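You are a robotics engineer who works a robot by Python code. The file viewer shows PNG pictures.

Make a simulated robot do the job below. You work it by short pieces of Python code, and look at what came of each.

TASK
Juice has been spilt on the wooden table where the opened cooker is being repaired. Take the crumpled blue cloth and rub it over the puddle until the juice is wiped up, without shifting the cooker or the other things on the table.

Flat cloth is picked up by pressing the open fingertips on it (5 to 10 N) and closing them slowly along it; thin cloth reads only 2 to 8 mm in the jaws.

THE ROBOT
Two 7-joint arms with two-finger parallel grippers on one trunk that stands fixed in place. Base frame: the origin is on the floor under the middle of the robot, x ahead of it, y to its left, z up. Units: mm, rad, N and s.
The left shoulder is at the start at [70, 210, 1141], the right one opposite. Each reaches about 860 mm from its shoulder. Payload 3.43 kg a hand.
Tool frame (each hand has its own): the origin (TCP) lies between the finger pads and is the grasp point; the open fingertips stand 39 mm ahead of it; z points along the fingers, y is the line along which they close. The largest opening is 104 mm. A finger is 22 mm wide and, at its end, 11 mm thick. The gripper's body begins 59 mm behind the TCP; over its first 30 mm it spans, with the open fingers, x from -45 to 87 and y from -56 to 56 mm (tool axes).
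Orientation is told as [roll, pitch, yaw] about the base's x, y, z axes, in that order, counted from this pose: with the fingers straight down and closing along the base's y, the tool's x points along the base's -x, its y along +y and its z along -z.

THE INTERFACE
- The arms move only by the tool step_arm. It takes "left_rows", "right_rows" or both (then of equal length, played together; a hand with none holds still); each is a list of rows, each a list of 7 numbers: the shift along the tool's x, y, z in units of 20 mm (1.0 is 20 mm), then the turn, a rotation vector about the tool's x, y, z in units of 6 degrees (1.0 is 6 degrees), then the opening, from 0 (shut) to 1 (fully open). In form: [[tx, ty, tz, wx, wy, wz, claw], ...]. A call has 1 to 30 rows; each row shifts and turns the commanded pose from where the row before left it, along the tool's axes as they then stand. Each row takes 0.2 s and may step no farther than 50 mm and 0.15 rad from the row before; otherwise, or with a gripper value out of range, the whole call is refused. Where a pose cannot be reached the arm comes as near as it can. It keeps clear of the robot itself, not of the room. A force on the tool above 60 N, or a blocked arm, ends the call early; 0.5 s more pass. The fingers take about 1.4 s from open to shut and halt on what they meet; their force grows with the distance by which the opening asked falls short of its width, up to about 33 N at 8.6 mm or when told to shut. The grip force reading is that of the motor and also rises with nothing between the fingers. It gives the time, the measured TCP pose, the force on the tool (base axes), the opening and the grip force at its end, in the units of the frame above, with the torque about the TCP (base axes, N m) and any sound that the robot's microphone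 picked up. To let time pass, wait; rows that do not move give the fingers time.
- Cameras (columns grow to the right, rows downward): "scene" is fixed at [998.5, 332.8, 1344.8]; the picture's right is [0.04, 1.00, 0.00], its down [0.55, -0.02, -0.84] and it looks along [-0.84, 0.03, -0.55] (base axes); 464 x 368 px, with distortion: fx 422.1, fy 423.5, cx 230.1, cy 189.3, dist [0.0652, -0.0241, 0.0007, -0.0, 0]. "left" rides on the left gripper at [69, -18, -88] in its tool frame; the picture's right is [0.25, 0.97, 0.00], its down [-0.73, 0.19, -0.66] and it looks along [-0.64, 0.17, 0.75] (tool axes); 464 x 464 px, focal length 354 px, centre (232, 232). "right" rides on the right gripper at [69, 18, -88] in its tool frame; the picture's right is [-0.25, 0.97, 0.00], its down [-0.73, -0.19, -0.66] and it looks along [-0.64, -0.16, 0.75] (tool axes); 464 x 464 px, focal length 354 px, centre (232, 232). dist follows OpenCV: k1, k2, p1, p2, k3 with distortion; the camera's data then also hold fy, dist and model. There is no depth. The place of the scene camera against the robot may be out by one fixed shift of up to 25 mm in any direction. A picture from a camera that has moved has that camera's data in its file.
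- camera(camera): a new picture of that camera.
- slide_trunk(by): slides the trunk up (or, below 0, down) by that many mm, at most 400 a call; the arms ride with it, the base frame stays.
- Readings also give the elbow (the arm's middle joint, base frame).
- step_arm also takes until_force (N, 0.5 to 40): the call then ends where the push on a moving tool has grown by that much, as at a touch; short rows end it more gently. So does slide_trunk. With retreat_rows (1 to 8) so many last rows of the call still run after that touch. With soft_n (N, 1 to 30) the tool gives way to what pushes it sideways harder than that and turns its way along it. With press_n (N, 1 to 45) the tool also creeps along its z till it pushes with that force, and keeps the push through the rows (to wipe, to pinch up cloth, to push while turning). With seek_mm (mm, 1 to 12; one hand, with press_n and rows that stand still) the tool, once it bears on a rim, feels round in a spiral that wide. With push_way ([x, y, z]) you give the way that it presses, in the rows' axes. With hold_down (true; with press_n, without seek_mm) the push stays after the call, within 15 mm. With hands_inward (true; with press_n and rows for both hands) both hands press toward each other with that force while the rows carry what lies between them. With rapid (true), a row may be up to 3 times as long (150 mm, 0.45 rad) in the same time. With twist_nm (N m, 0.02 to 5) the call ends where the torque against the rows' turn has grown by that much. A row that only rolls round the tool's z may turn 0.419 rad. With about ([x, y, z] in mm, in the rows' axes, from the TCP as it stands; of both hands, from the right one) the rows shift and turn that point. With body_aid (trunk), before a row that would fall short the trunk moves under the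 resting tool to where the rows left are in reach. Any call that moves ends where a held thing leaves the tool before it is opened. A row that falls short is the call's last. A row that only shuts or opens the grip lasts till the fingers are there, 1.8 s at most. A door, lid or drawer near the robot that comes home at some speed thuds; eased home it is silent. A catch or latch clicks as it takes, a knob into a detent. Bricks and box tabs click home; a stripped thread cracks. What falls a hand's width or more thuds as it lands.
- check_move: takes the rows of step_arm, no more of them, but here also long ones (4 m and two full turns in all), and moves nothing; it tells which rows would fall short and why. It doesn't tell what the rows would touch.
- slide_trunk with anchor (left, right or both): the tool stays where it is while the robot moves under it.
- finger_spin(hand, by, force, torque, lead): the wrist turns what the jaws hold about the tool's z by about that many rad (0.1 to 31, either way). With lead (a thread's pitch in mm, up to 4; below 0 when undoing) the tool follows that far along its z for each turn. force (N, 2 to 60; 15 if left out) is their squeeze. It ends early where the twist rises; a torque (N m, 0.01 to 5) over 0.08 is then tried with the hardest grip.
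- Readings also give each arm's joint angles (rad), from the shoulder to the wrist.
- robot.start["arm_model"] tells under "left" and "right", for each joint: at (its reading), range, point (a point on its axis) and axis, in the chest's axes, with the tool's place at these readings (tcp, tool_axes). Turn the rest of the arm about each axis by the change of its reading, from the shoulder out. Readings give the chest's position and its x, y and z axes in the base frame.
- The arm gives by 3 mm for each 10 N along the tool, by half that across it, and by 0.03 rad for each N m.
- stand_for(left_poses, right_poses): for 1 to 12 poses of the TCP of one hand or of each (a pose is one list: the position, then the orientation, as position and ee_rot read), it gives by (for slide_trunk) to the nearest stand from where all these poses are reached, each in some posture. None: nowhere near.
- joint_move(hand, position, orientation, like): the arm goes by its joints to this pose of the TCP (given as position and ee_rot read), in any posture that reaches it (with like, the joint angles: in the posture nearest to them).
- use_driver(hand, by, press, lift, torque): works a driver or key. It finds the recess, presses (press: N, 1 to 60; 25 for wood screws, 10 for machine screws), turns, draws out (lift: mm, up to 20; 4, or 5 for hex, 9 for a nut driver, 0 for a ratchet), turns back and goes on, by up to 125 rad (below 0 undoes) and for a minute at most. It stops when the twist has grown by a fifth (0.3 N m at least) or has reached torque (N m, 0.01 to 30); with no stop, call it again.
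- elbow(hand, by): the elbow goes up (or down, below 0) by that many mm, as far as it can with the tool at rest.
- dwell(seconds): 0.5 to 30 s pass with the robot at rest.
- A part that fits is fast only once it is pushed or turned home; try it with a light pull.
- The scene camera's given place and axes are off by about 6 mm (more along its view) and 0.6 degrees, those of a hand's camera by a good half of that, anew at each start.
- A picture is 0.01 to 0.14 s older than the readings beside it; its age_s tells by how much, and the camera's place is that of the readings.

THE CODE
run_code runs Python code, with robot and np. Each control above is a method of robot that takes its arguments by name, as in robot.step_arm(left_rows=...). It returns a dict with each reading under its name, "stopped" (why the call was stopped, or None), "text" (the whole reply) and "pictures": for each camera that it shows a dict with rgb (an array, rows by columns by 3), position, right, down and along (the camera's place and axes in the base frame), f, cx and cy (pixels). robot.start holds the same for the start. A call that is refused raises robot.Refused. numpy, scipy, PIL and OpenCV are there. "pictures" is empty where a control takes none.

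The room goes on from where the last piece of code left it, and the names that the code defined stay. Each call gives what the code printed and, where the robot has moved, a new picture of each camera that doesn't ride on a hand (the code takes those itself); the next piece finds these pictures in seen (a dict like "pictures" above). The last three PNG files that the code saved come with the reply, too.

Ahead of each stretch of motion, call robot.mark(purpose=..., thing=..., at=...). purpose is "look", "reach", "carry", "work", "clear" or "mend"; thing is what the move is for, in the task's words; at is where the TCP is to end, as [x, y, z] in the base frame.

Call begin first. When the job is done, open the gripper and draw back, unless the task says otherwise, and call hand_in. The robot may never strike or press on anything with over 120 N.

Request:
begin()

```text
The code runs in /workdir/runs/start0.
time_s: 0.0
left_position: [360.0, 441.6, 1079.3]
left_ee_rot: [-0.002, 0.003, 0.002]
left_force: [0.1, 0.2, 0.4]
left_ft_torque: [-0.02, 0.01, -0.02]
left_gripper_width: 104.0
left_grip_force: 0.1
left_joint angles: [-0.063, 2.36, 0.061, 2.012, -1.143, 0.681, 2.218]
left_elbow: [116.7, 459.9, 1392.6]
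right_position: [372.6, 48.4, 1006.7]
right_ee_rot: [-0.002, 0.0, -0.001]
right_force: [0.4, 0.3, 0.0]
right_ft_torque: [0.01, 0.0, -0.02]
right_gripper_width: 104.1
right_grip_force: 0.1
right_joint angles: [2.292, -0.012, -1.892, 1.997, -0.962, 0.522, -2.658]
right_elbow: [339.9, -177.2, 1369.4]
trunk travel left (down, up): [-636.0, 304.0]
chest position: [3.9, 1.7, 1140.9]
chest axes: [[1.0, 0.0, -0.0029], [0.0, 1.0, -0.002], [0.0029, 0.002, 1.0]]
at 0 s; pictures: scene
```

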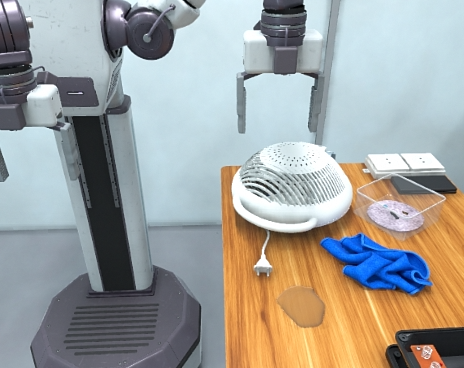

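```python
from PIL import Image
import cv2
print(robot.start.keys())
print(robot.start['text'])
def save(p,name,s=2):
    im=Image.fromarray(p['rgb']); im=im.resize((im.width*s,im.height*s),Image.LANCZOS); im.save(name)
P={}
for c in ['scene','left','right']:
    r=robot.camera(camera=c); P[c]=r['pictures'][c]
    print({k:v for k,v in P[c].items() if k!='rgb'})
    save(P[c],c+'.png',3 if c=='scene' else 2)
print(robot.start['arm_model'])
```

```text
dict_keys(['stopped', 'text', 'time_s', 'left_position', 'left_ee_rot', 'left_force', 'left_ft_torque', 'left_gripper_width', 'left_grip_force', 'left_joint angles', 'left_elbow', 'right_position', 'right_ee_rot', 'right_force', 'right_ft_torque', 'right_gripper_width', 'right_grip_force', 'right_joint angles', 'right_elbow', 'trunk travel left (down, up)', 'chest position', 'chest axes', 'pictures', 'arm_model'])
time_s: 0.0
left_position: [360.0, 441.6, 1079.3]
left_ee_rot: [-0.002, 0.003, 0.002]
left_force: [0.1, 0.2, 0.4]
left_ft_torque: [-0.02, 0.01, -0.02]
left_gripper_width: 104.0
left_grip_force: 0.1
left_joint angles: [-0.063, 2.36, 0.061, 2.012, -1.143, 0.681, 2.218]
left_elbow: [116.7, 459.9, 1392.6]
right_position: [372.6, 48.4, 1006.7]
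right_ee_rot: [-0.002, 0.0, -0.001]
right_force: [0.4, 0.3, 0.0]
right_ft_torque: [0.01, 0.0, -0.02]
right_gripper_width: 104.1
right_grip_force: 0.1
right_joint angles: [2.292, -0.012, -1.892, 1.997, -0.962, 0.522, -2.658]
right_elbow: [339.9, -177.2, 1369.4]
trunk travel left (down, up): [-636.0, 304.0]
chest position: [3.9, 1.7, 1140.9]
chest axes: [[1.0, 0.0, -0.0029], [0.0, 1.0, -0.002], [0.0029, 0.002, 1.0]]
{'position': array([ 998.5,  332.8, 1344.8]), 'right': array([0.0383, 0.9993, 0.    ]), 'down': array([ 0.5453, -0.0209, -0.838 ]), 'along': array([-0.8374,  0.0321, -0.5457]), 'f': 422.1, 'cx': 230.1, 'cy': 189.3, 'fy': 423.5, 'dist': array([ 0.0652, -0.0241,  0.0007, -0.    ,  0.    ]), 'model': 'radial', 'age_s': 0.094}
{'position': array([ 291. ,  424.2, 1167.6]), 'right': array([-0.2533,  0.9674, -0.0017]), 'down': array([0.7303, 0.1923, 0.6555]), 'along': array([ 0.6344,  0.1648, -0.7553]), 'f': 353.7, 'cx': 232.0, 'cy': 232.0, 'age_s': 0.098}
{'position': array([ 307.3,   65.1, 1093.5]), 'right': array([ 2.523e-01,  9.676e-01, -8.000e-04]), 'down': array([ 0.7298, -0.1897,  0.6568]), 'along': array([ 0.6354, -0.1663, -0.754 ]), 'f': 353.7, 'cx': 232.0, 'cy': 232.0, 'age_s': 0.076}
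{'left': {'at': [-0.06283, 2.35881, 0.06126, 2.01306, -1.14354, 0.68103, 2.21866], 'range': [[-1.15192, 2.96706], [-0.40143, 2.56563], [-2.56563, 2.56563], [0.03491, 2.51327], [-1.46608, 1.46608], [-2.00713, 2.00713], [-3.00197, 3.00197]], 'point': [[66.7, 136.5, 0.7], [66.7, 207.2, 0.9], [71.2, 282.2, 76.4], [112.0, 455.8, 252.2], [323.6, 398.6, 200.3], [352.6, 436.8, 141.7], [352.9, 437.0, 86.7]], 'axis': [[0.0, -1.0, -0.002], [0.9982, 0.0001, -0.0599], [-0.0425, -0.7038, -0.7091], [0.019, 0.7091, -0.7049], [-0.4659, -0.6175, -0.6338], [-0.7973, 0.6036, -0.002], [-0.0048, -0.003, 1.0]], 'slides': [False, False, False, False, False, False, False], 'tcp': [353.6, 437.4, -57.8], 'tool_axes': [[-1.0, 0.0001, -0.0048], [0.0001, 1.0, 0.003], [0.0048, 0.003, -1.0]]}, 'right': {'at': [2.29232, -0.01274, -1.89106, 1.99613, -0.96203, 0.52185, -2.65814], 'range': [[-1.15192, 2.96706], [-0.40143, 2.56563], [-2.56563, 2.56563], [0.03491, 2.51327], [-1.46608, 1.46608], [-2.00713, 2.00713], [-3.00197, 3.00197]], 'point': [[66.7, -141.1, 0.2], [66.7, -211.8, 0.0], [146.5, -210.6, 70.6], [338.6, -179.0, 228.0], [333.5, 25.2, 133.1], [367.2, 42.9, 67.7], [367.5, 43.1, 12.7]], 'axis': [[0.0, -1.0, -0.002], [0.6627, 0.0015, -0.7489], [0.7488, 0.0114, 0.6627], [-0.632, 0.3134, 0.7087], [0.7645, 0.4022, 0.5039], [-0.4657, 0.885, 0.0002], [0.0055, 0.0031, -1.0]], 'slides': [False, False, False, False, False, False, False], 'tcp': [368.3, 43.5, -131.8], 'tool_axes': [[-1.0, -0.0009, -0.0055], [-0.0009, 1.0, 0.0031], [0.0055, 0.0031, -1.0]]}}
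at 0 s; pictures: scene.png, left.png, right.png
```

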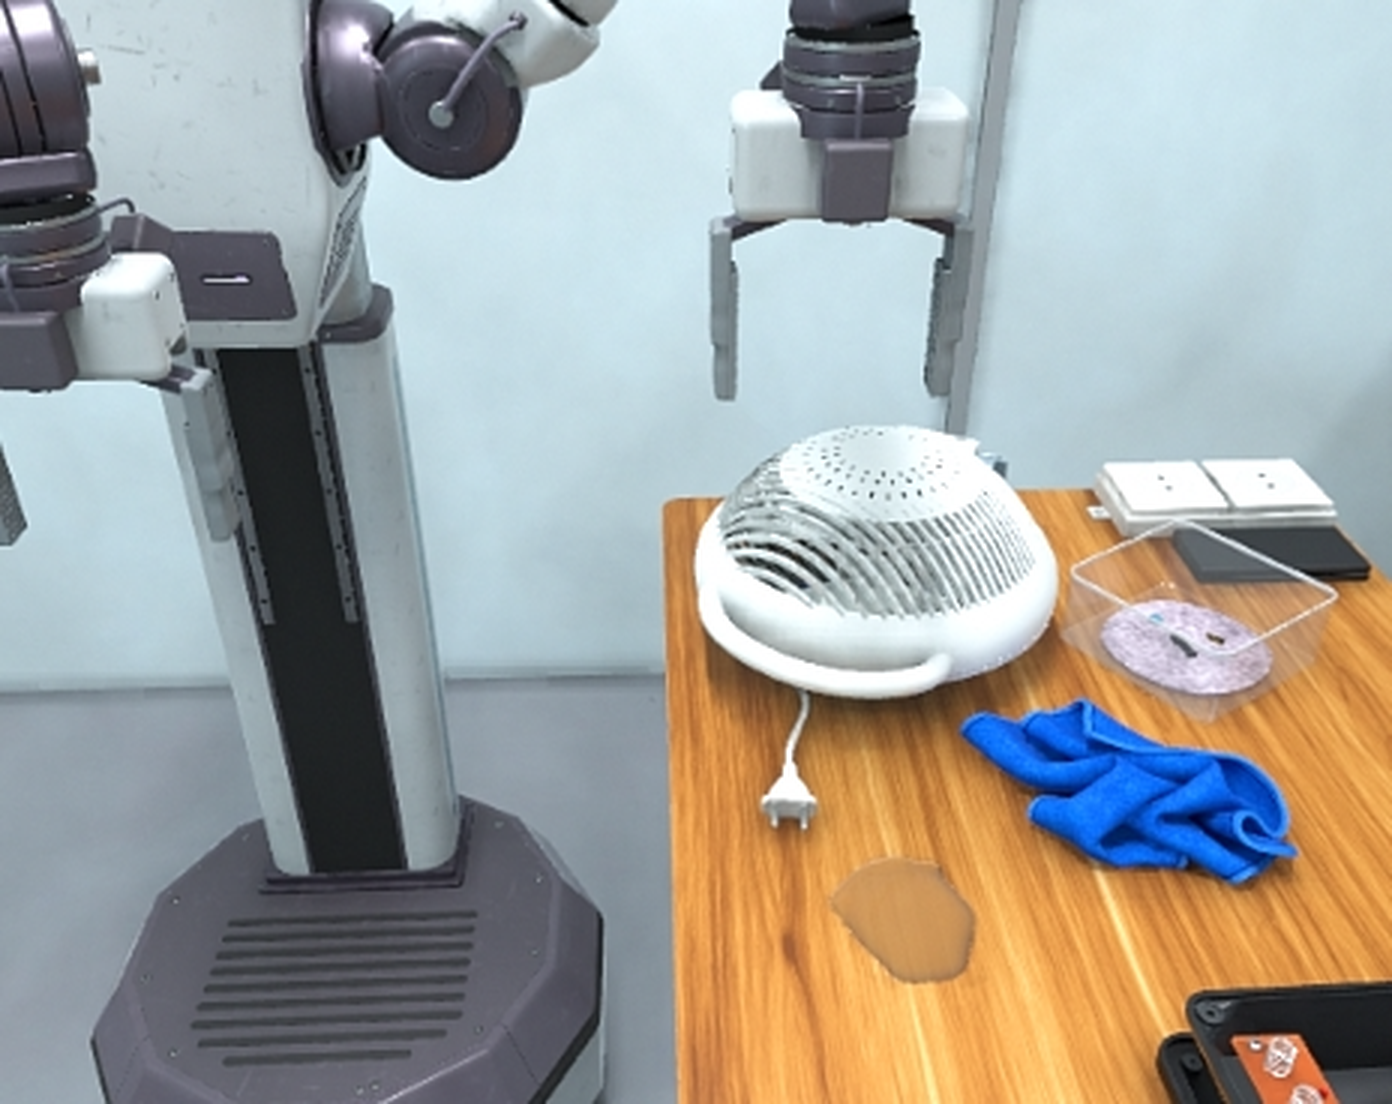

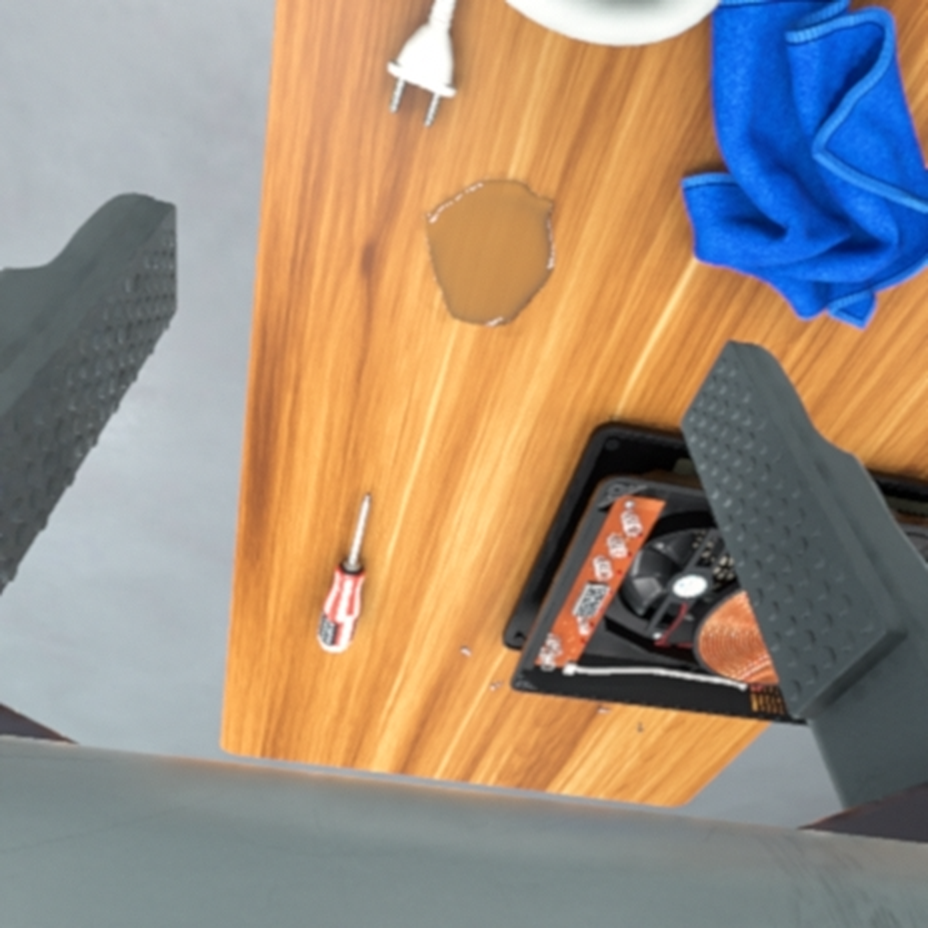

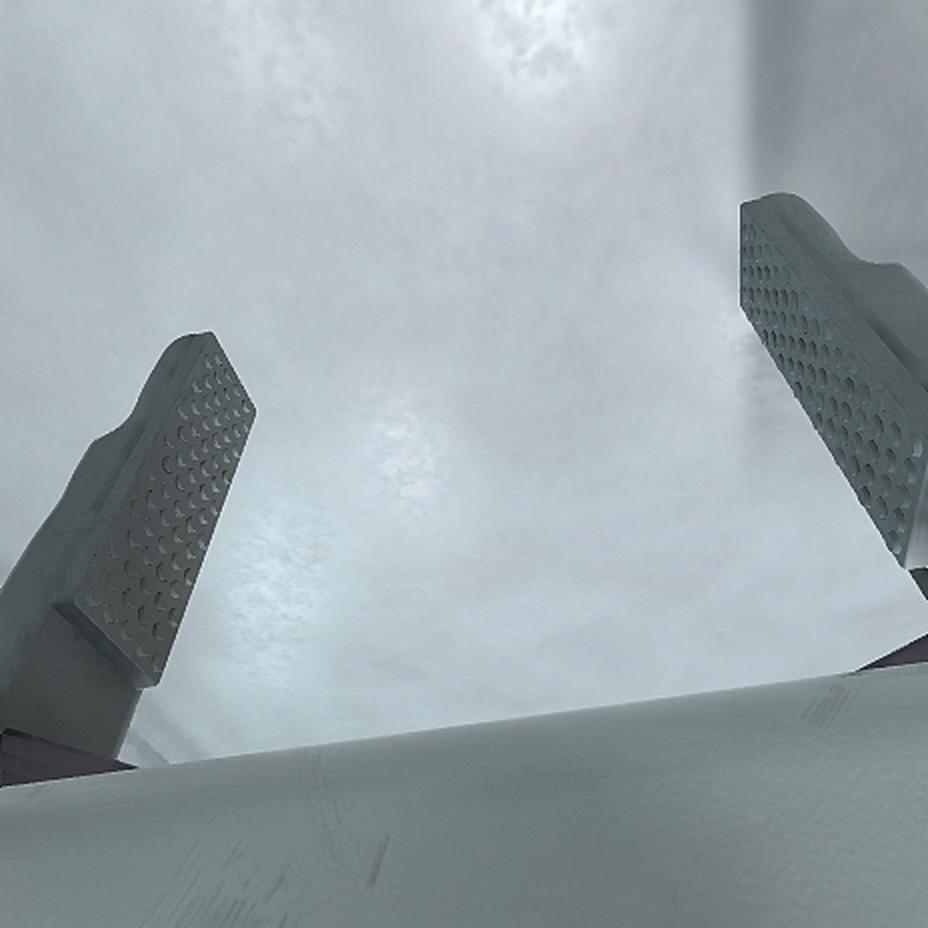

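```python
def ray(p,u,v):
    if 'dist' in p:
        K=np.array([[p['f'],0,p['cx']],[0,p['fy'],p['cy']],[0,0,1]])
        x,y=cv2.undistortPoints(np.array([[[u,v]]],float),K,np.array(p['dist']))[0,0]
    else:
        x,y=(u-p['cx'])/p['f'],(v-p['cy'])/p['f']
    d=p['along']+x*p['right']+y*p['down']
    return np.array(p['position'],float),d/np.linalg.norm(d)
def tri(*rs):
    A=np.zeros((3,3));b=np.zeros(3)
    for o,d in rs:
        M=np.eye(3)-np.outer(d,d);A+=M;b+=M@o
    X=np.linalg.solve(A,b)
    return X,[np.linalg.norm(np.cross(X-o,d)) for o,d in rs]
def onz(p,u,v,z):
    o,d=ray(p,u,v);return o+d*(z-o[2])/d[2]
def proj(p,X):
    X=np.atleast_2d(np.array(X,float))-p['position']
    c=np.stack([X@p['right'],X@p['down'],X@p['along']],1)
    if 'dist' in p:
        K=np.array([[p['f'],0,p['cx']],[0,p['fy'],p['cy']],[0,0,1]])
        return cv2.projectPoints(c,np.zeros(3),np.zeros(3),K,np.array(p['dist']))[0][:,0]
    return c[:,:2]/c[:,2:]*p['f']+[p['cx'],p['cy']]
S=lambda u,v:ray(P['scene'],(u+.5)/3-.5,(v+.5)/3-.5)
L=lambda u,v:ray(P['left'],(u+.5)/2-.5,(v+.5)/2-.5)
for n,s,l in [('pin1',(774,827),(393,109)),('pin2',(805,828),(429,123)),('pud left',(832,906),(427,218)),('pud bot',(925,982),(490,325)),('cloth c',(1031,803),(685,180)),('cloth corner',(1243,882),(863,325)),('screwhole',(1211,1013),(617,490)),('spring',(1280,1055),(630,522))]:
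    print(n,*tri(S(*s),L(*l)))
```

```text
pin1 [402.06067371 411.13901022 755.66564697] [np.float64(1.8250461083516403), np.float64(1.82504610835176)]
pin2 [403.89100315 431.22608372 755.98522694] [np.float64(1.9811976339712674), np.float64(1.9811976339711626)]
pud left [459.5955732  442.05718336 745.28554571] [np.float64(2.121028377306619), np.float64(2.121028377306591)]
pud bot [518.23547537 493.16580156 747.55684348] [np.float64(7.723365422102684), np.float64(7.723365422102693)]
cloth c [394.45861291 577.67943015 764.47697351] [np.float64(0.3218668710836576), np.float64(0.32186687108366135)]
cloth corner [448.77967685 710.74952172 759.40803058] [np.float64(18.525899352335454), np.float64(18.525899352335472)]
screwhole [588.91868903 610.14654475 807.29532142] [np.float64(1.0881886875038067), np.float64(1.0881886875037015)]
spring [614.85835954 631.75103017 809.04086775] [np.float64(0.07392327549106979), np.float64(0.07392327549113965)]
at 0 s; pictures: none, as the robot has not moved
```

```python
def ortho(p,z,name,xr=(100,800),yr=(300,950),s=1.6,marks=()):
    # x downward, y rightward
    xs=np.arange(xr[0],xr[1],1/s);ys=np.arange(yr[0],yr[1],1/s)
    Y,X=np.meshgrid(ys,xs)
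    pts=np.stack([X.ravel(),Y.ravel(),np.full(X.size,z)],1)
    uv=proj(p,pts).reshape(*X.shape,2).astype(np.float32)
    im=cv2.remap(p['rgb'],uv[...,0],uv[...,1],cv2.INTER_CUBIC)
    raw=im.copy()
    for x in range(int(np.ceil(xr[0]/50)*50),xr[1],50):
        r=int((x-xr[0])*s);cv2.line(im,(0,r),(im.shape[1],r),(255,255,255),1);cv2.putText(im,str(x),(2,r-2),0,0.45,(255,0,0),1)
    for y in range(int(np.ceil(yr[0]/50)*50),yr[1],50):
        c=int((y-yr[0])*s);cv2.line(im,(c,0),(c,im.shape[0]),(255,255,255),1);cv2.putText(im,str(y),(c+2,12),0,0.45,(255,0,0),1)
    im=cv2.addWeighted(im,.6,raw,.4,0)
    for m in marks:
        cv2.circle(im,(int((m[1]-yr[0])*s),int((m[0]-xr[0])*s)),4,(255,0,0),-1)
    Image.fromarray(im).save(name)
    return raw
ortho(P['scene'],750,'o1.png');ortho(P['left'],750,'o2.png')
Image.fromarray(P['scene']['rgb'][215:315,305:445]).resize((1260,900),Image.BICUBIC).save('c.png')
```

```text
at 0 s; pictures: o1.png, o2.png, c.png
```

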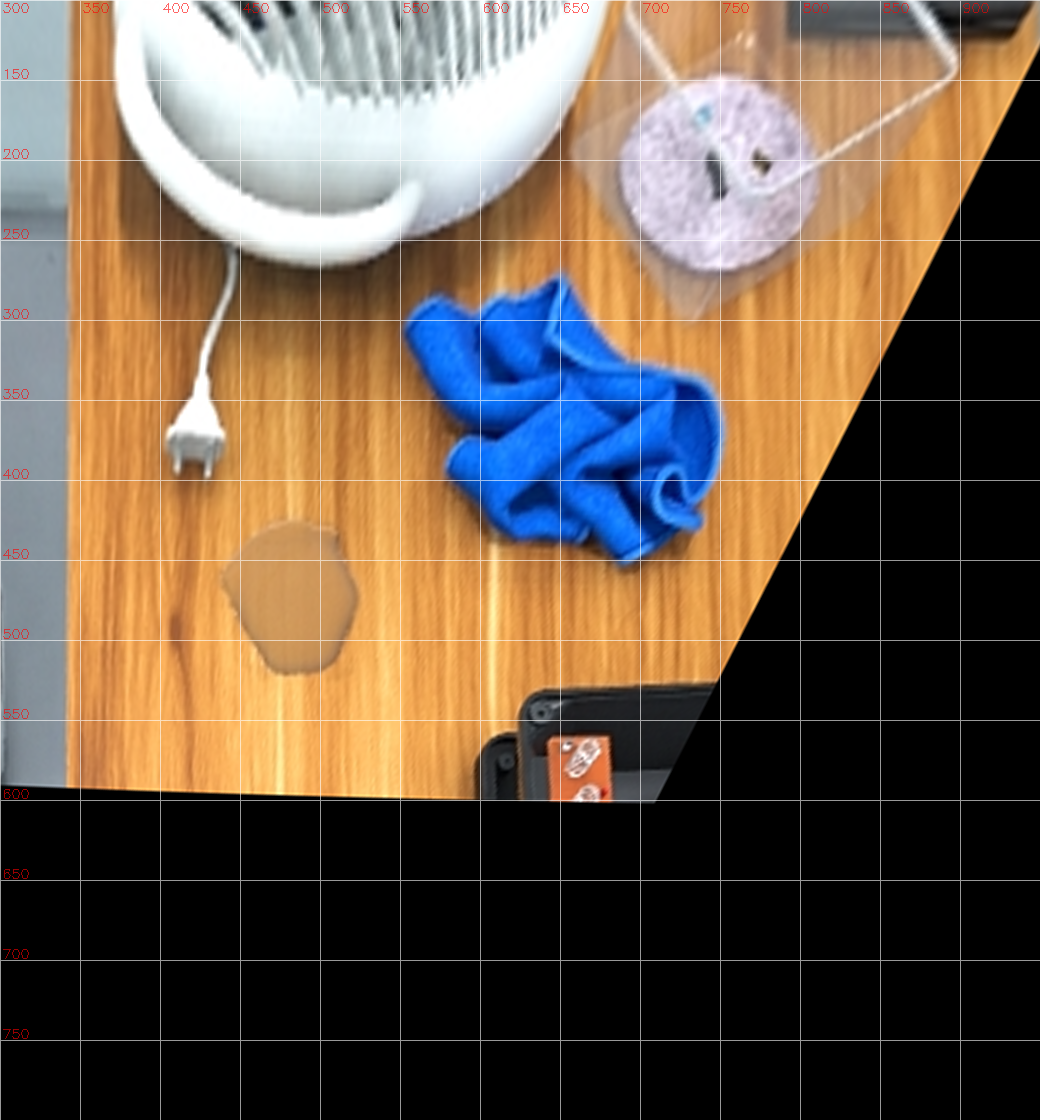

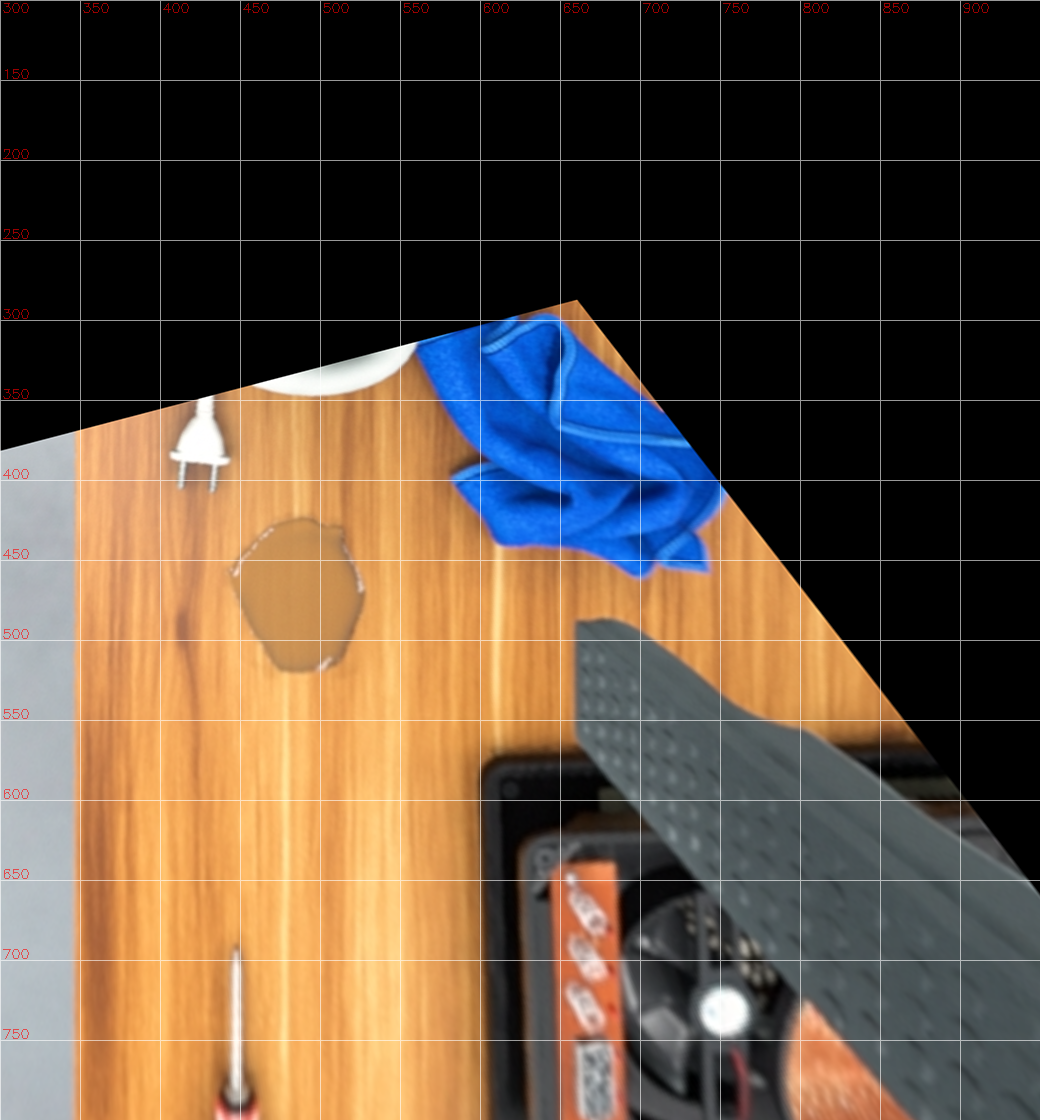

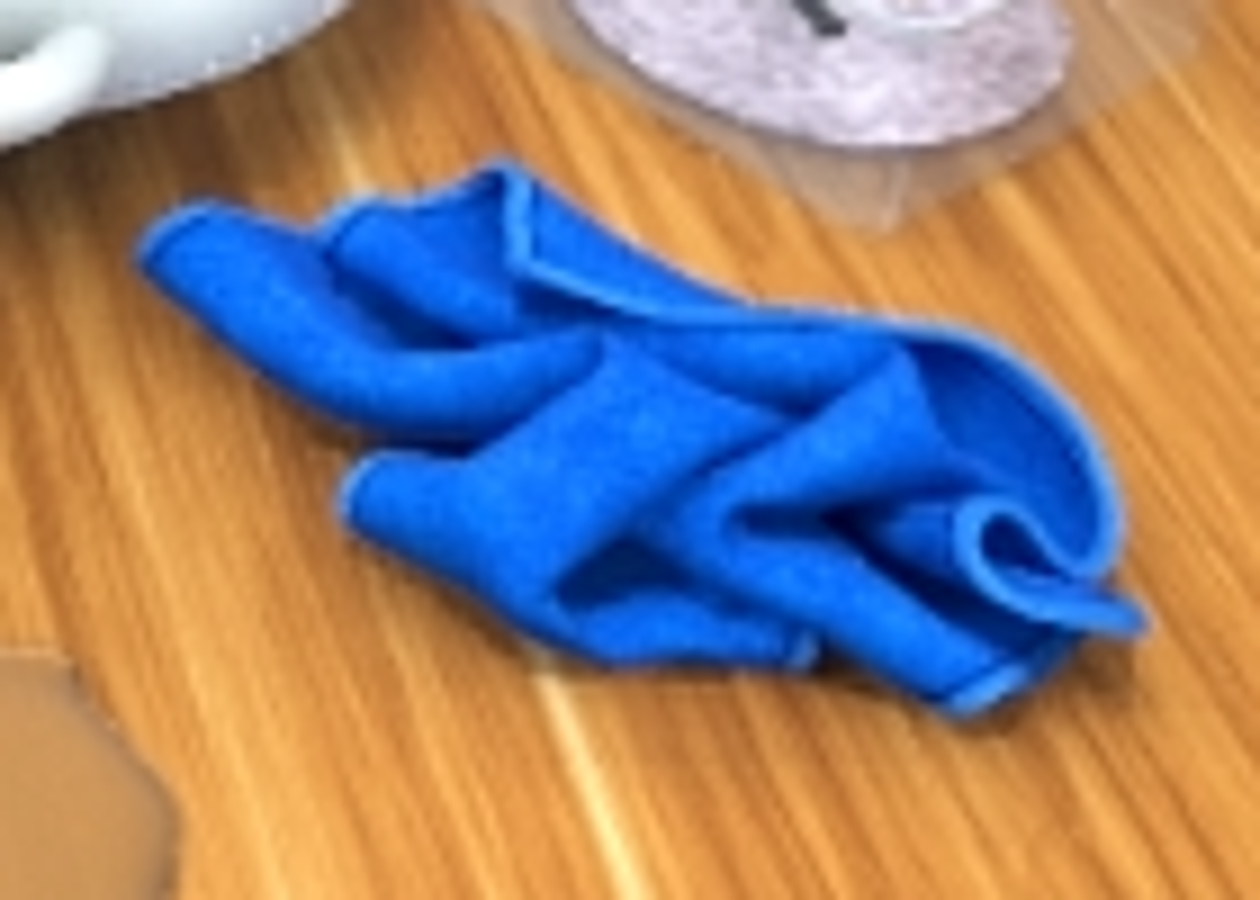

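```python
from scipy.spatial.transform import Rotation as Rot, Slerp
C=lambda u,v:ray(P['scene'],305+(u+.5)/9-.5,215+(v+.5)/9-.5)
for n,s,l in [('hemV',(520,265),(818,152)),('peak',(505,168),(885,15)),('h',(335,225),(790,37)),('tipR',(1140,622),(863,325)),('fold',(960,708),(806,318)),('ridge',(610,340),(785,195)),('c',(348,500),(685,184))]:
    print(n,*tri(C(*s),L(*l)))
Image.fromarray(P['left']['rgb'][0:180,320:464]).resize((864,1080),Image.BICUBIC).save('c2.png')
R0=np.diag([-1.,1,-1])
def Rof(rpy): return Rot.from_euler('xyz',rpy).as_matrix()@R0
def rows_from(p0,Ra,poses):
    rows=[];p=np.array(p0,float);R=Ra
    for q,Q,g in poses:
        t=R.T@(np.array(q)-p)/20; w=Rot.from_matrix(R.T@Q).as_rotvec()/np.radians(6)
        rows.append([*map(float,t),*map(float,w),float(g)]);p=np.array(q,float);R=Q
    return rows
st=robot.start
p0=np.array(st['left_position']);Ra=Rof(st['left_ee_rot'])
for y1,y2 in [(56,56),(56,128),(-124,-52),(0,70)]:
    poses=[([375,600,1000],Rof([0,0,np.radians(y1/2)]),1),([375,655,900],Rof([0,0,np.radians(y1)]),1),([375,655,790],Rof([0,0,np.radians(y1)]),1),([375,655,900],Rof([0,0,np.radians(y1)]),1),([480,490,900],Rof([0,0,np.radians(y2)]),1),([480,490,790],Rof([0,0,np.radians(y2)]),1),([560,430,790],Rof([0,0,np.radians(y2)]),1)]
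    print(y1,y2,robot.check_move(left_rows=rows_from(p0,Ra,poses))['text'])
```

```text
hemV [357.36202788 623.70526555 791.86970998] [np.float64(2.536747562558391), np.float64(2.5367475625581655)]
peak [297.76875811 637.43435964 768.13529434] [np.float64(2.5309923154541436), np.float64(2.5309923154541374)]
h [317.41222803 594.34091805 769.57629073] [np.float64(0.37840059705677337), np.float64(0.3784005970564624)]
tipR [446.78544596 724.49781408 770.45300479] [np.float64(0.8109214023536616), np.float64(0.8109214023535598)]
fold [455.79226364 690.48486778 758.34991553] [np.float64(4.469650016596061), np.float64(4.469650016595905)]
ridge [382.5220258  629.06953669 788.66367182] [np.float64(4.647430806295863), np.float64(4.647430806295822)]
c [397.36241145 578.68249144 760.4328086 ] [np.float64(1.7623698229002256), np.float64(1.7623698228999687)]
56 56 left hand would fall short: row 6, 7 (row 6: joint 1, 7 at its end (1 is at the shoulder); short by 23.0 mm and 0.0 rad; another posture of the arm reaches the last pose; with body_aid the robot looks for a place from which the rows are in reach)
56 128 left hand would fall short: row 5, 6, 7 (row 5: joint 7 at its end (1 is at the shoulder); short by 125.0 mm and 0.803 rad; another posture of the arm reaches the last pose; with body_aid the robot looks for a place from which the rows are in reach)
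-124 -52 left hand would fall short: row 7 (row 7: joint 1, 2 at its end (1 is at the shoulder); short by 43.0 mm and 0.0 rad; another posture of the arm reaches the last pose; with body_aid the robot looks for a place from which the rows are in reach)
0 70 left hand would fall short: row 5, 6, 7 (row 5: joint 1, 5, 7 at its end (1 is at the shoulder); short by 12.0 mm and 0.07 rad; another posture of the arm reaches the last pose; with body_aid the robot looks for a place from which the rows are in reach)
at 0 s; pictures: scene, c2.png
```

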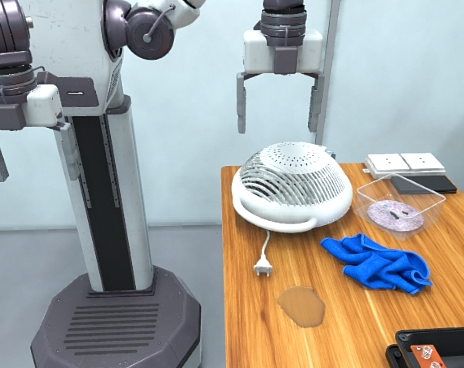

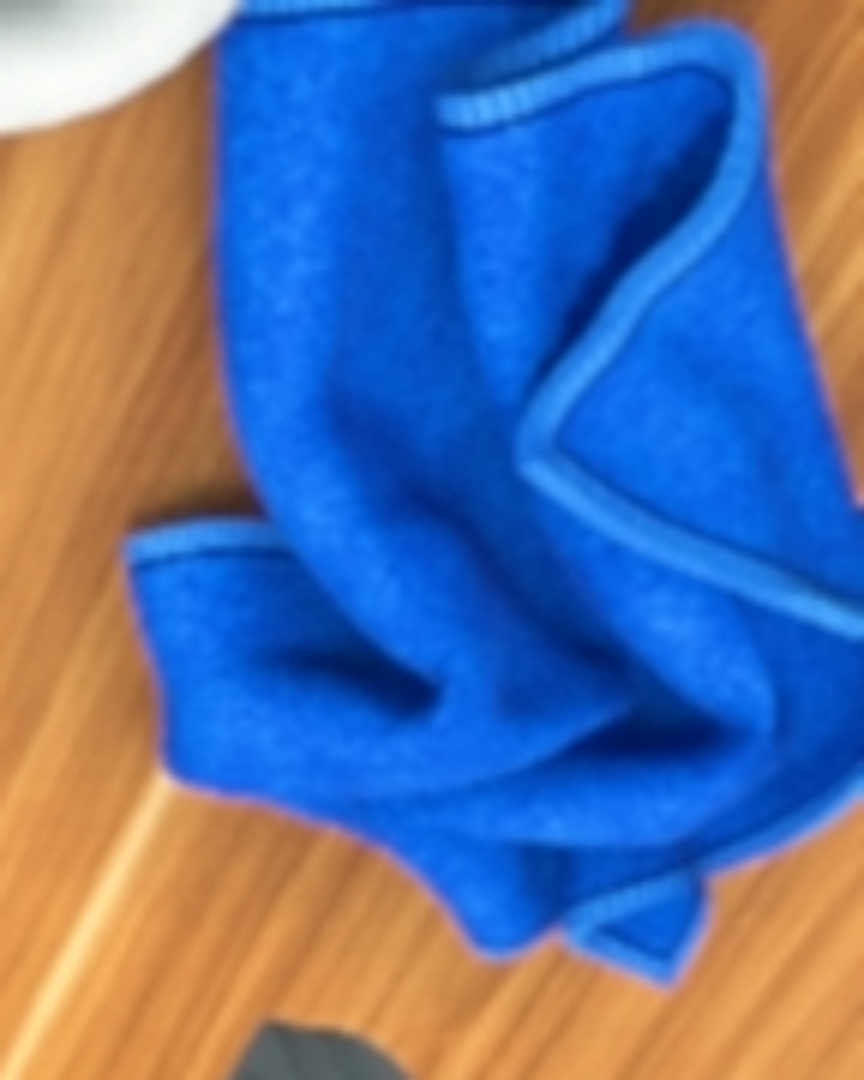

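```python
def RY(d): return Rof([0,0,np.radians(d)])
for dz in (0,60,120,180):
  for y1,y2 in [(56,56),(45,0),(-124,-52),(0,60)]:
    poses=[([375,600,1060],RY(y1/2),1),([375,655,900+dz],RY(y1),1),([375,655,790+dz],RY(y1),1),([375,655,880+dz],RY(y1),1),([480,490,880+dz],RY(y2),1),([480,490,790+dz],RY(y2),1),([560,430,790+dz],RY(y2),1),([450,540,790+dz],RY(y2),1),([570,500,790+dz],RY(y2),1)]
    print(dz,y1,y2,robot.check_move(left_rows=rows_from(p0,Ra,poses))['text'][:170])
```

```text
0 56 56 left hand would fall short: row 6, 7, 8, 9 (row 6: joint 1, 7 at its end (1 is at the shoulder); short by 24.0 mm and 0.0 rad; another posture of the arm reaches the last
0 45 0 left hand would fall short: row 7, 8, 9 (row 7: joint 1, 2 at its end (1 is at the shoulder); short by 40.0 mm and 0.0 rad; another posture of the arm reaches the last po
0 -124 -52 left hand would fall short: row 7, 8, 9 (row 7: joint 1, 2 at its end (1 is at the shoulder); short by 47.0 mm and 0.0 rad; another posture of the arm reaches the last po
0 0 60 left hand would fall short: row 6, 7, 8, 9 (row 6: joint 1, 7 at its end (1 is at the shoulder); short by 51.0 mm and 0.0 rad; another posture of the arm reaches the last
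60 56 56 left hand would fall short: row 7, 8, 9 (row 7: joint 1, 7 at its end (1 is at the shoulder); short by 60.0 mm and 0.0 rad; another posture of the arm reaches the last po
60 45 0 every row is in reach
60 -124 -52 every row is in reach
60 0 60 left hand would fall short: row 7, 8, 9 (row 7: joint 1, 7 at its end (1 is at the shoulder); short by 91.0 mm and 0.0 rad; another posture of the arm reaches the last po
120 56 56 every row is in reach
120 45 0 every row is in reach
120 -124 -52 every row is in reach
120 0 60 left hand would fall short: row 7 (row 7: joint 1, 7 at its end (1 is at the shoulder); short by 12.0 mm and 0.0 rad; another posture of the arm reaches the last pose; wi
180 56 56 every row is in reach
180 45 0 every row is in reach
180 -124 -52 every row is in reach
180 0 60 every row is in reach
at 0 s; pictures: scene
```

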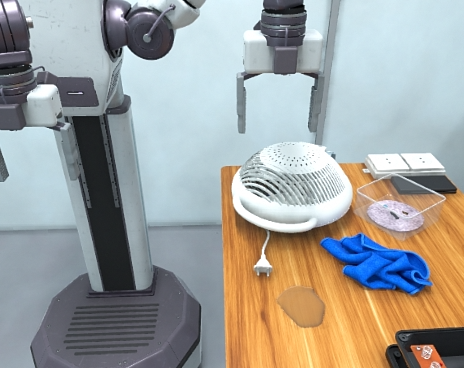

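```python
def prof(n,a=0.25):
    t=(np.arange(n)+.5)/n; v=np.minimum(1,np.minimum(t,1-t)/a); s=np.cumsum(v); return s/s[-1]
def line(p0,y0,p1,y1,n,g0,g1=None):
    g1=g0 if g1 is None else g1
    return [(np.array(p0)+(np.array(p1)-np.array(p0))*s,RY(y0+(y1-y0)*s),g0+(g1-g0)*s) for s in prof(n)]
def show(r):
    print({k:r[k] for k in ['stopped','time_s','left_position','left_ee_rot','left_force','left_ft_torque','left_gripper_width','left_grip_force','left_joint angles','left_elbow']})
    for l in r['text'].split('\n'):
        if not l.startswith(('left_','right_','time_s','chest','trunk')): print('  >',l)
def cur(r): return np.array(r['left_position']),Rof(r['left_ee_rot'])
rows=rows_from(p0,Ra,line(p0,0,[380,650,1065],-120,20,1))
print(robot.check_move(left_rows=rows)['text'])
robot.mark(purpose='reach',thing='crumpled blue cloth',at=[380,650,925])
r=robot.step_arm(left_rows=rows);show(r)
A=robot.camera(camera='left')['pictures']['left'];save(A,'a.png')
r=robot.slide_trunk(by=-140);show(r)
B=robot.camera(camera='left')['pictures']['left'];save(B,'b.png')
```

```text
every row is in reach
{'stopped': None, 'time_s': 5.1, 'left_position': [379.0, 648.7, 1065.6], 'left_ee_rot': [0.001, 0.003, -2.092], 'left_force': [0.8, -0.6, 0.0], 'left_ft_torque': [0.01, -0.01, -0.01], 'left_gripper_width': 104.0, 'left_grip_force': 0.1, 'left_joint angles': [-0.382, 2.433, -0.483, 1.3, -0.724, 0.995, -0.356], 'left_elbow': [192.0, 453.4, 1370.8]}
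  > left joints allow a turn about the tool's z of: [2.967, -3.84]
{'stopped': None, 'time_s': 7.3, 'left_position': [378.8, 648.4, 925.7], 'left_ee_rot': [0.002, 0.004, -2.098], 'left_force': [-0.7, -0.3, 0.3], 'left_ft_torque': [-0.01, 0.03, -0.03], 'left_gripper_width': 104.0, 'left_grip_force': 0.0, 'left_joint angles': [-0.387, 2.436, -0.489, 1.297, -0.712, 1.002, -0.356], 'left_elbow': [192.5, 450.8, 1232.7]}
at 7 s; pictures: scene, a.png, b.png
```

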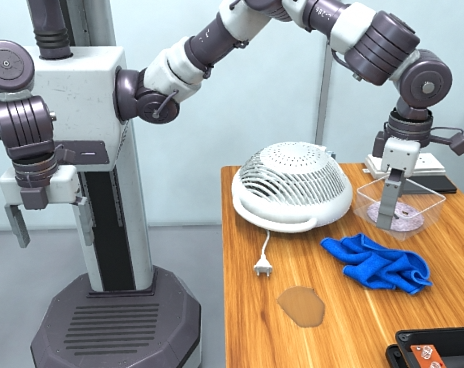

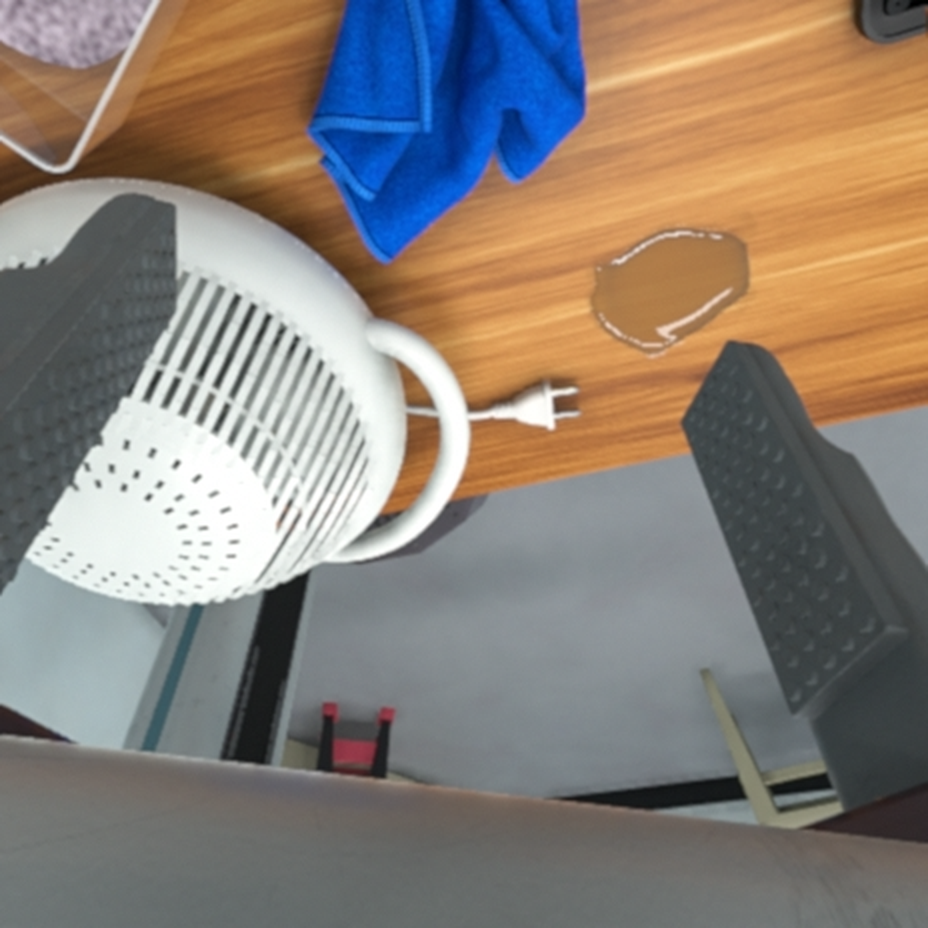

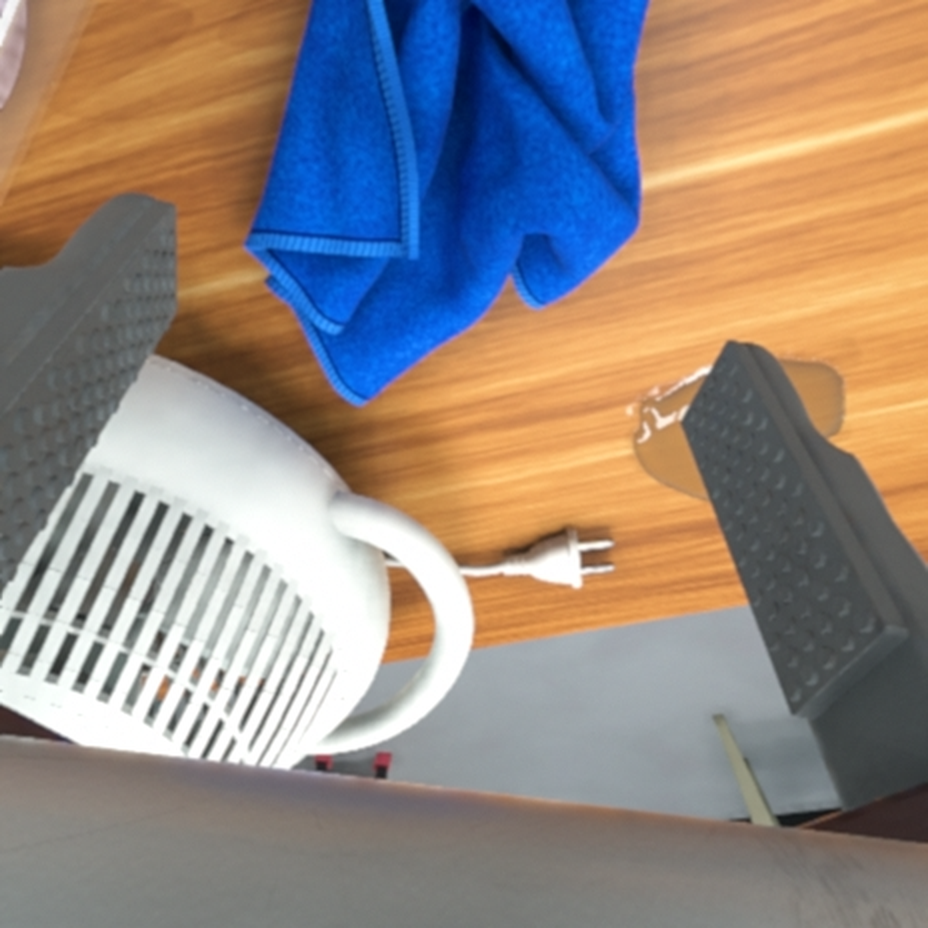

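```python
h2=lambda p,u,v:ray(p,(u+.5)/2-.5,(v+.5)/2-.5)
for n,a,b,l in [('hemV',(428,129),(415,256),(815,152)),('pin2',(578,390),(613,544),(429,123)),('pin1',(579,413),(613,568),(393,109)),('peak',(310,130),(248,242),(885,12)),('c',(515,181),(537,305),(684,181)),('d',(584,115),(638,225),(697,258))]:
    print(n,*tri(h2(A,*a),h2(B,*b),L(*l)))
# plane sweep
xr=(270,480);yr=(530,780);s=2
xs=np.arange(*xr,1/s);ys=np.arange(*yr,1/s);Y,X=np.meshgrid(ys,xs)
def samp(p,z):
    uv=proj(p,np.stack([X.ravel(),Y.ravel(),np.broadcast_to(z,X.shape).ravel()],1)).reshape(*X.shape,2).astype(np.float32)
    h,w=p['rgb'].shape[:2]
    return cv2.remap(p['rgb'],uv[...,0],uv[...,1],cv2.INTER_LINEAR).astype(np.float32),(uv[...,0]>0)&(uv[...,0]<w-1)&(uv[...,1]>0)&(uv[...,1]<h-1)
hull=np.full(X.shape,748.)
for z in np.arange(750,810,2.):
    ok=np.ones(X.shape,bool)
    for p in (A,B,P['left'],P['scene']):
        im,v=samp(p,z); ok&=(~v)|(im[...,2]>im[...,0]+40)
    hull[ok]=z
ortho(B,765,'o1.png',xr,yr,4,marks=[(379+s_*57*np.cos(np.radians(-30)),648+s_*57*np.sin(np.radians(-30))) for s_ in (-1,0,1)])
Image.fromarray(cv2.applyColorMap(((hull-748)*4).astype(np.uint8),cv2.COLORMAP_JET)[...,::-1]).resize((1000,840)).save('hull.png')
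m=hull>748
pts=np.stack([X[m],Y[m]],1);c=pts.mean(0);w,v=np.linalg.eigh(np.cov(pts.T));print(c,v,np.degrees(np.arctan2(v[1,1],v[0,1])),((pts-c)@v).min(0),((pts-c)@v).max(0))
cloth_pts=pts
```

```text
hemV [356.86176999 624.4603181  793.63720398] [np.float64(0.33048661223642467), np.float64(0.4807960717722821), np.float64(0.8087080401511326)]
pin2 [401.41699712 433.29353182 762.86654582] [np.float64(0.2629726838436403), np.float64(0.7626567792820456), np.float64(0.8377584222360436)]
pin1 [399.14888809 413.53531793 762.3240893 ] [np.float64(0.40654589438702704), np.float64(1.0831852160048143), np.float64(1.350243868586927)]
peak [295.67071527 634.248281   768.14184492] [np.float64(0.832637475686864), np.float64(1.348345168560881), np.float64(1.0775710554938196)]
c [392.1558471  578.93268085 763.55325753] [np.float64(1.5379712832624852), np.float64(1.8053863927825462), np.float64(3.303292691427499)]
d [432.0633407  603.83224862 769.18857367] [np.float64(0.7205032971462729), np.float64(0.41434232078232347), np.float64(1.0742340022288768)]
[374.13948773 657.45463426] [[-0.84813251  0.52978416]
 [ 0.52978416  0.84813251]] 58.00912778152281 [ -77.97603999 -127.12688206] [ 74.43575745 159.32897196]
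at 7 s; pictures: o1.png, hull.png
```

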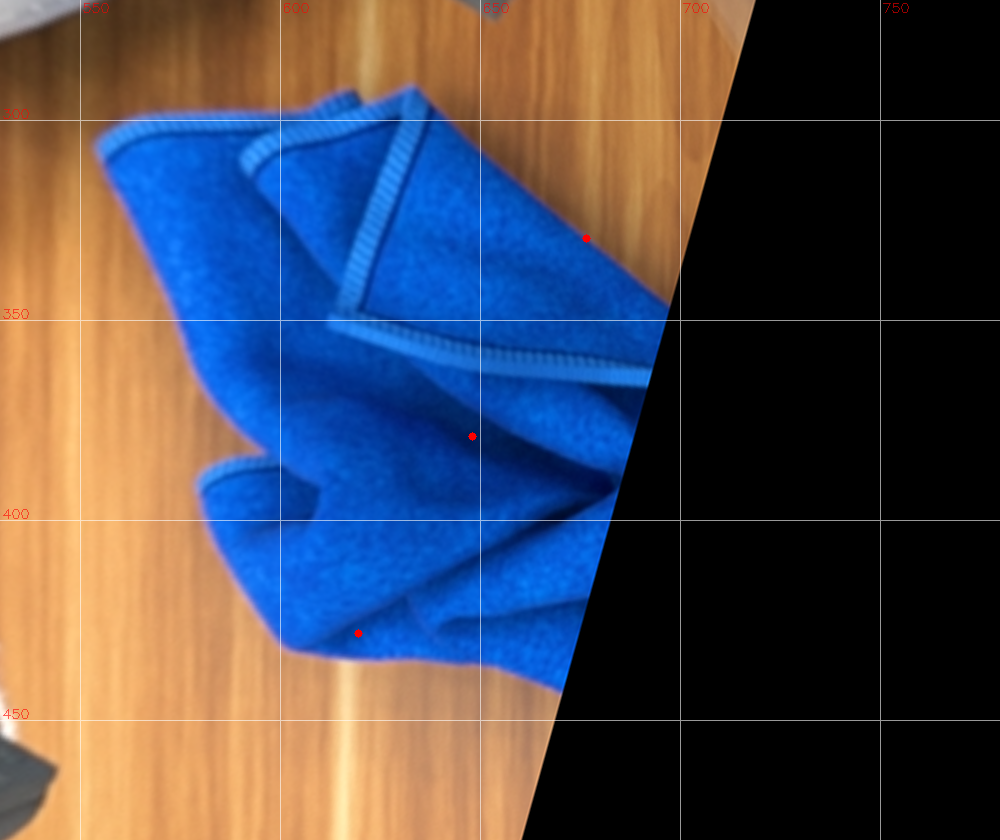

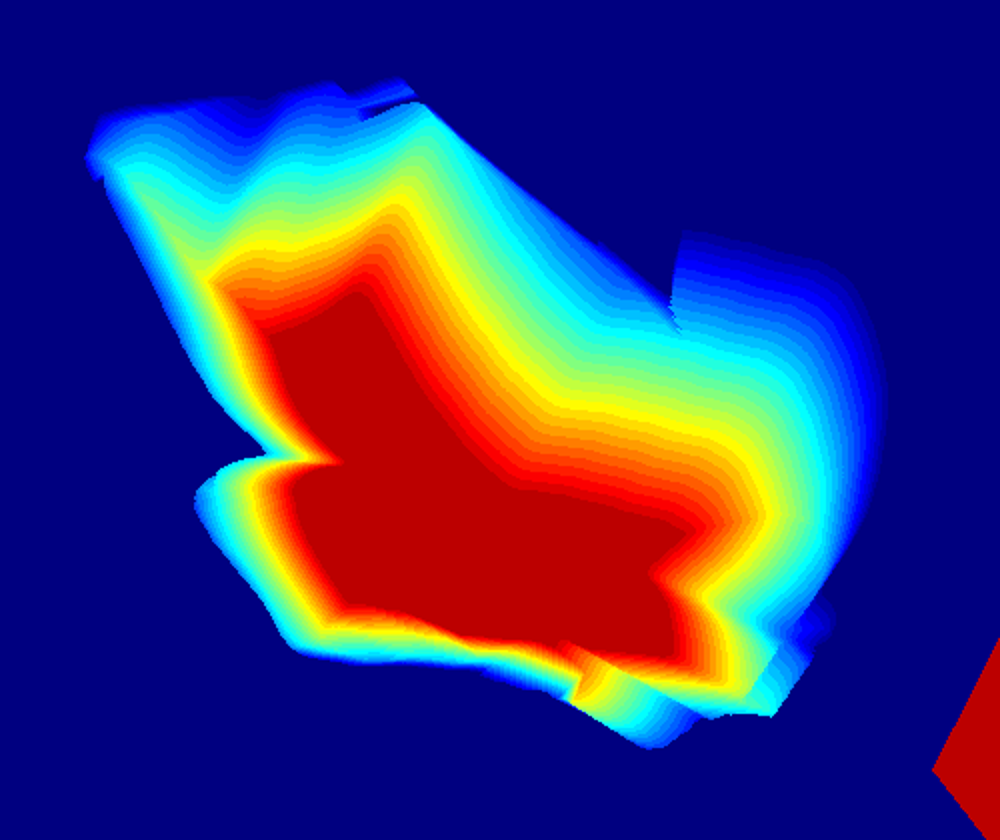

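```python
robot.mark(purpose='reach',thing='crumpled blue cloth',at=[380,650,797])
p,R=cur(r)
r=robot.step_arm(left_rows=rows_from(p,R,line(p,-120,[380,650,838],-120,5,1,0.82)));show(r)
Cc=robot.camera(camera='left')['pictures']['left'];save(Cc,'a.png')
p,R=cur(r)
poses=[([380,650,z],RY(-120),0.82) for z in np.linspace(p[2],792,12)[1:]]
r=robot.step_arm(left_rows=rows_from(p,R,poses),until_force=5);show(r)
D=robot.camera(camera='left')['pictures']['left'];save(D,'b.png')
def crop(name='c.png',box=(220,170,464,368),s=5):
    p=robot.camera(camera='scene')['pictures']['scene']
    im=Image.fromarray(p['rgb']).crop(box);im.resize((im.width*s,im.height*s),Image.BICUBIC).save(name);return p
_=crop()
```

```text
{'stopped': None, 'time_s': 8.7, 'left_position': [379.5, 647.6, 837.9], 'left_ee_rot': [-0.004, -0.007, -2.091], 'left_force': [-0.5, -0.9, 0.6], 'left_ft_torque': [0.01, 0.0, -0.04], 'left_gripper_width': 85.2, 'left_grip_force': 0.1, 'left_joint angles': [-0.464, 2.306, -0.415, 1.375, -0.665, 0.805, -0.288], 'left_elbow': [198.7, 480.4, 1192.7]}
  > left joints allow a turn about the tool's z of: [3.316, -3.665]
{'stopped': "stopped in row 11 (left hand): the force on the tool changed by as much as was asked; the commanded pose now lies on the row's line, as far along as the tool got", 'time_s': 11.8, 'left_position': [381.3, 653.5, 796.4], 'left_ee_rot': [0.004, 0.005, -2.09], 'left_force': [-0.5, 0.1, 3.1], 'left_ft_torque': [-0.02, -0.08, 0.02], 'left_gripper_width': 84.8, 'left_grip_force': 0.1, 'left_joint angles': [-0.534, 2.239, -0.375, 1.372, -0.623, 0.721, -0.269], 'left_elbow': [204.4, 493.0, 1167.3]}
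  > left joints allow a turn about the tool's z of: [3.665, -3.665]
  > stopped in row 11 (left hand): the force on the tool changed by as much as was asked; the commanded pose now lies on the row's line, as far along as the tool got
at 12 s; pictures: scene, a.png, b.png, c.png
```

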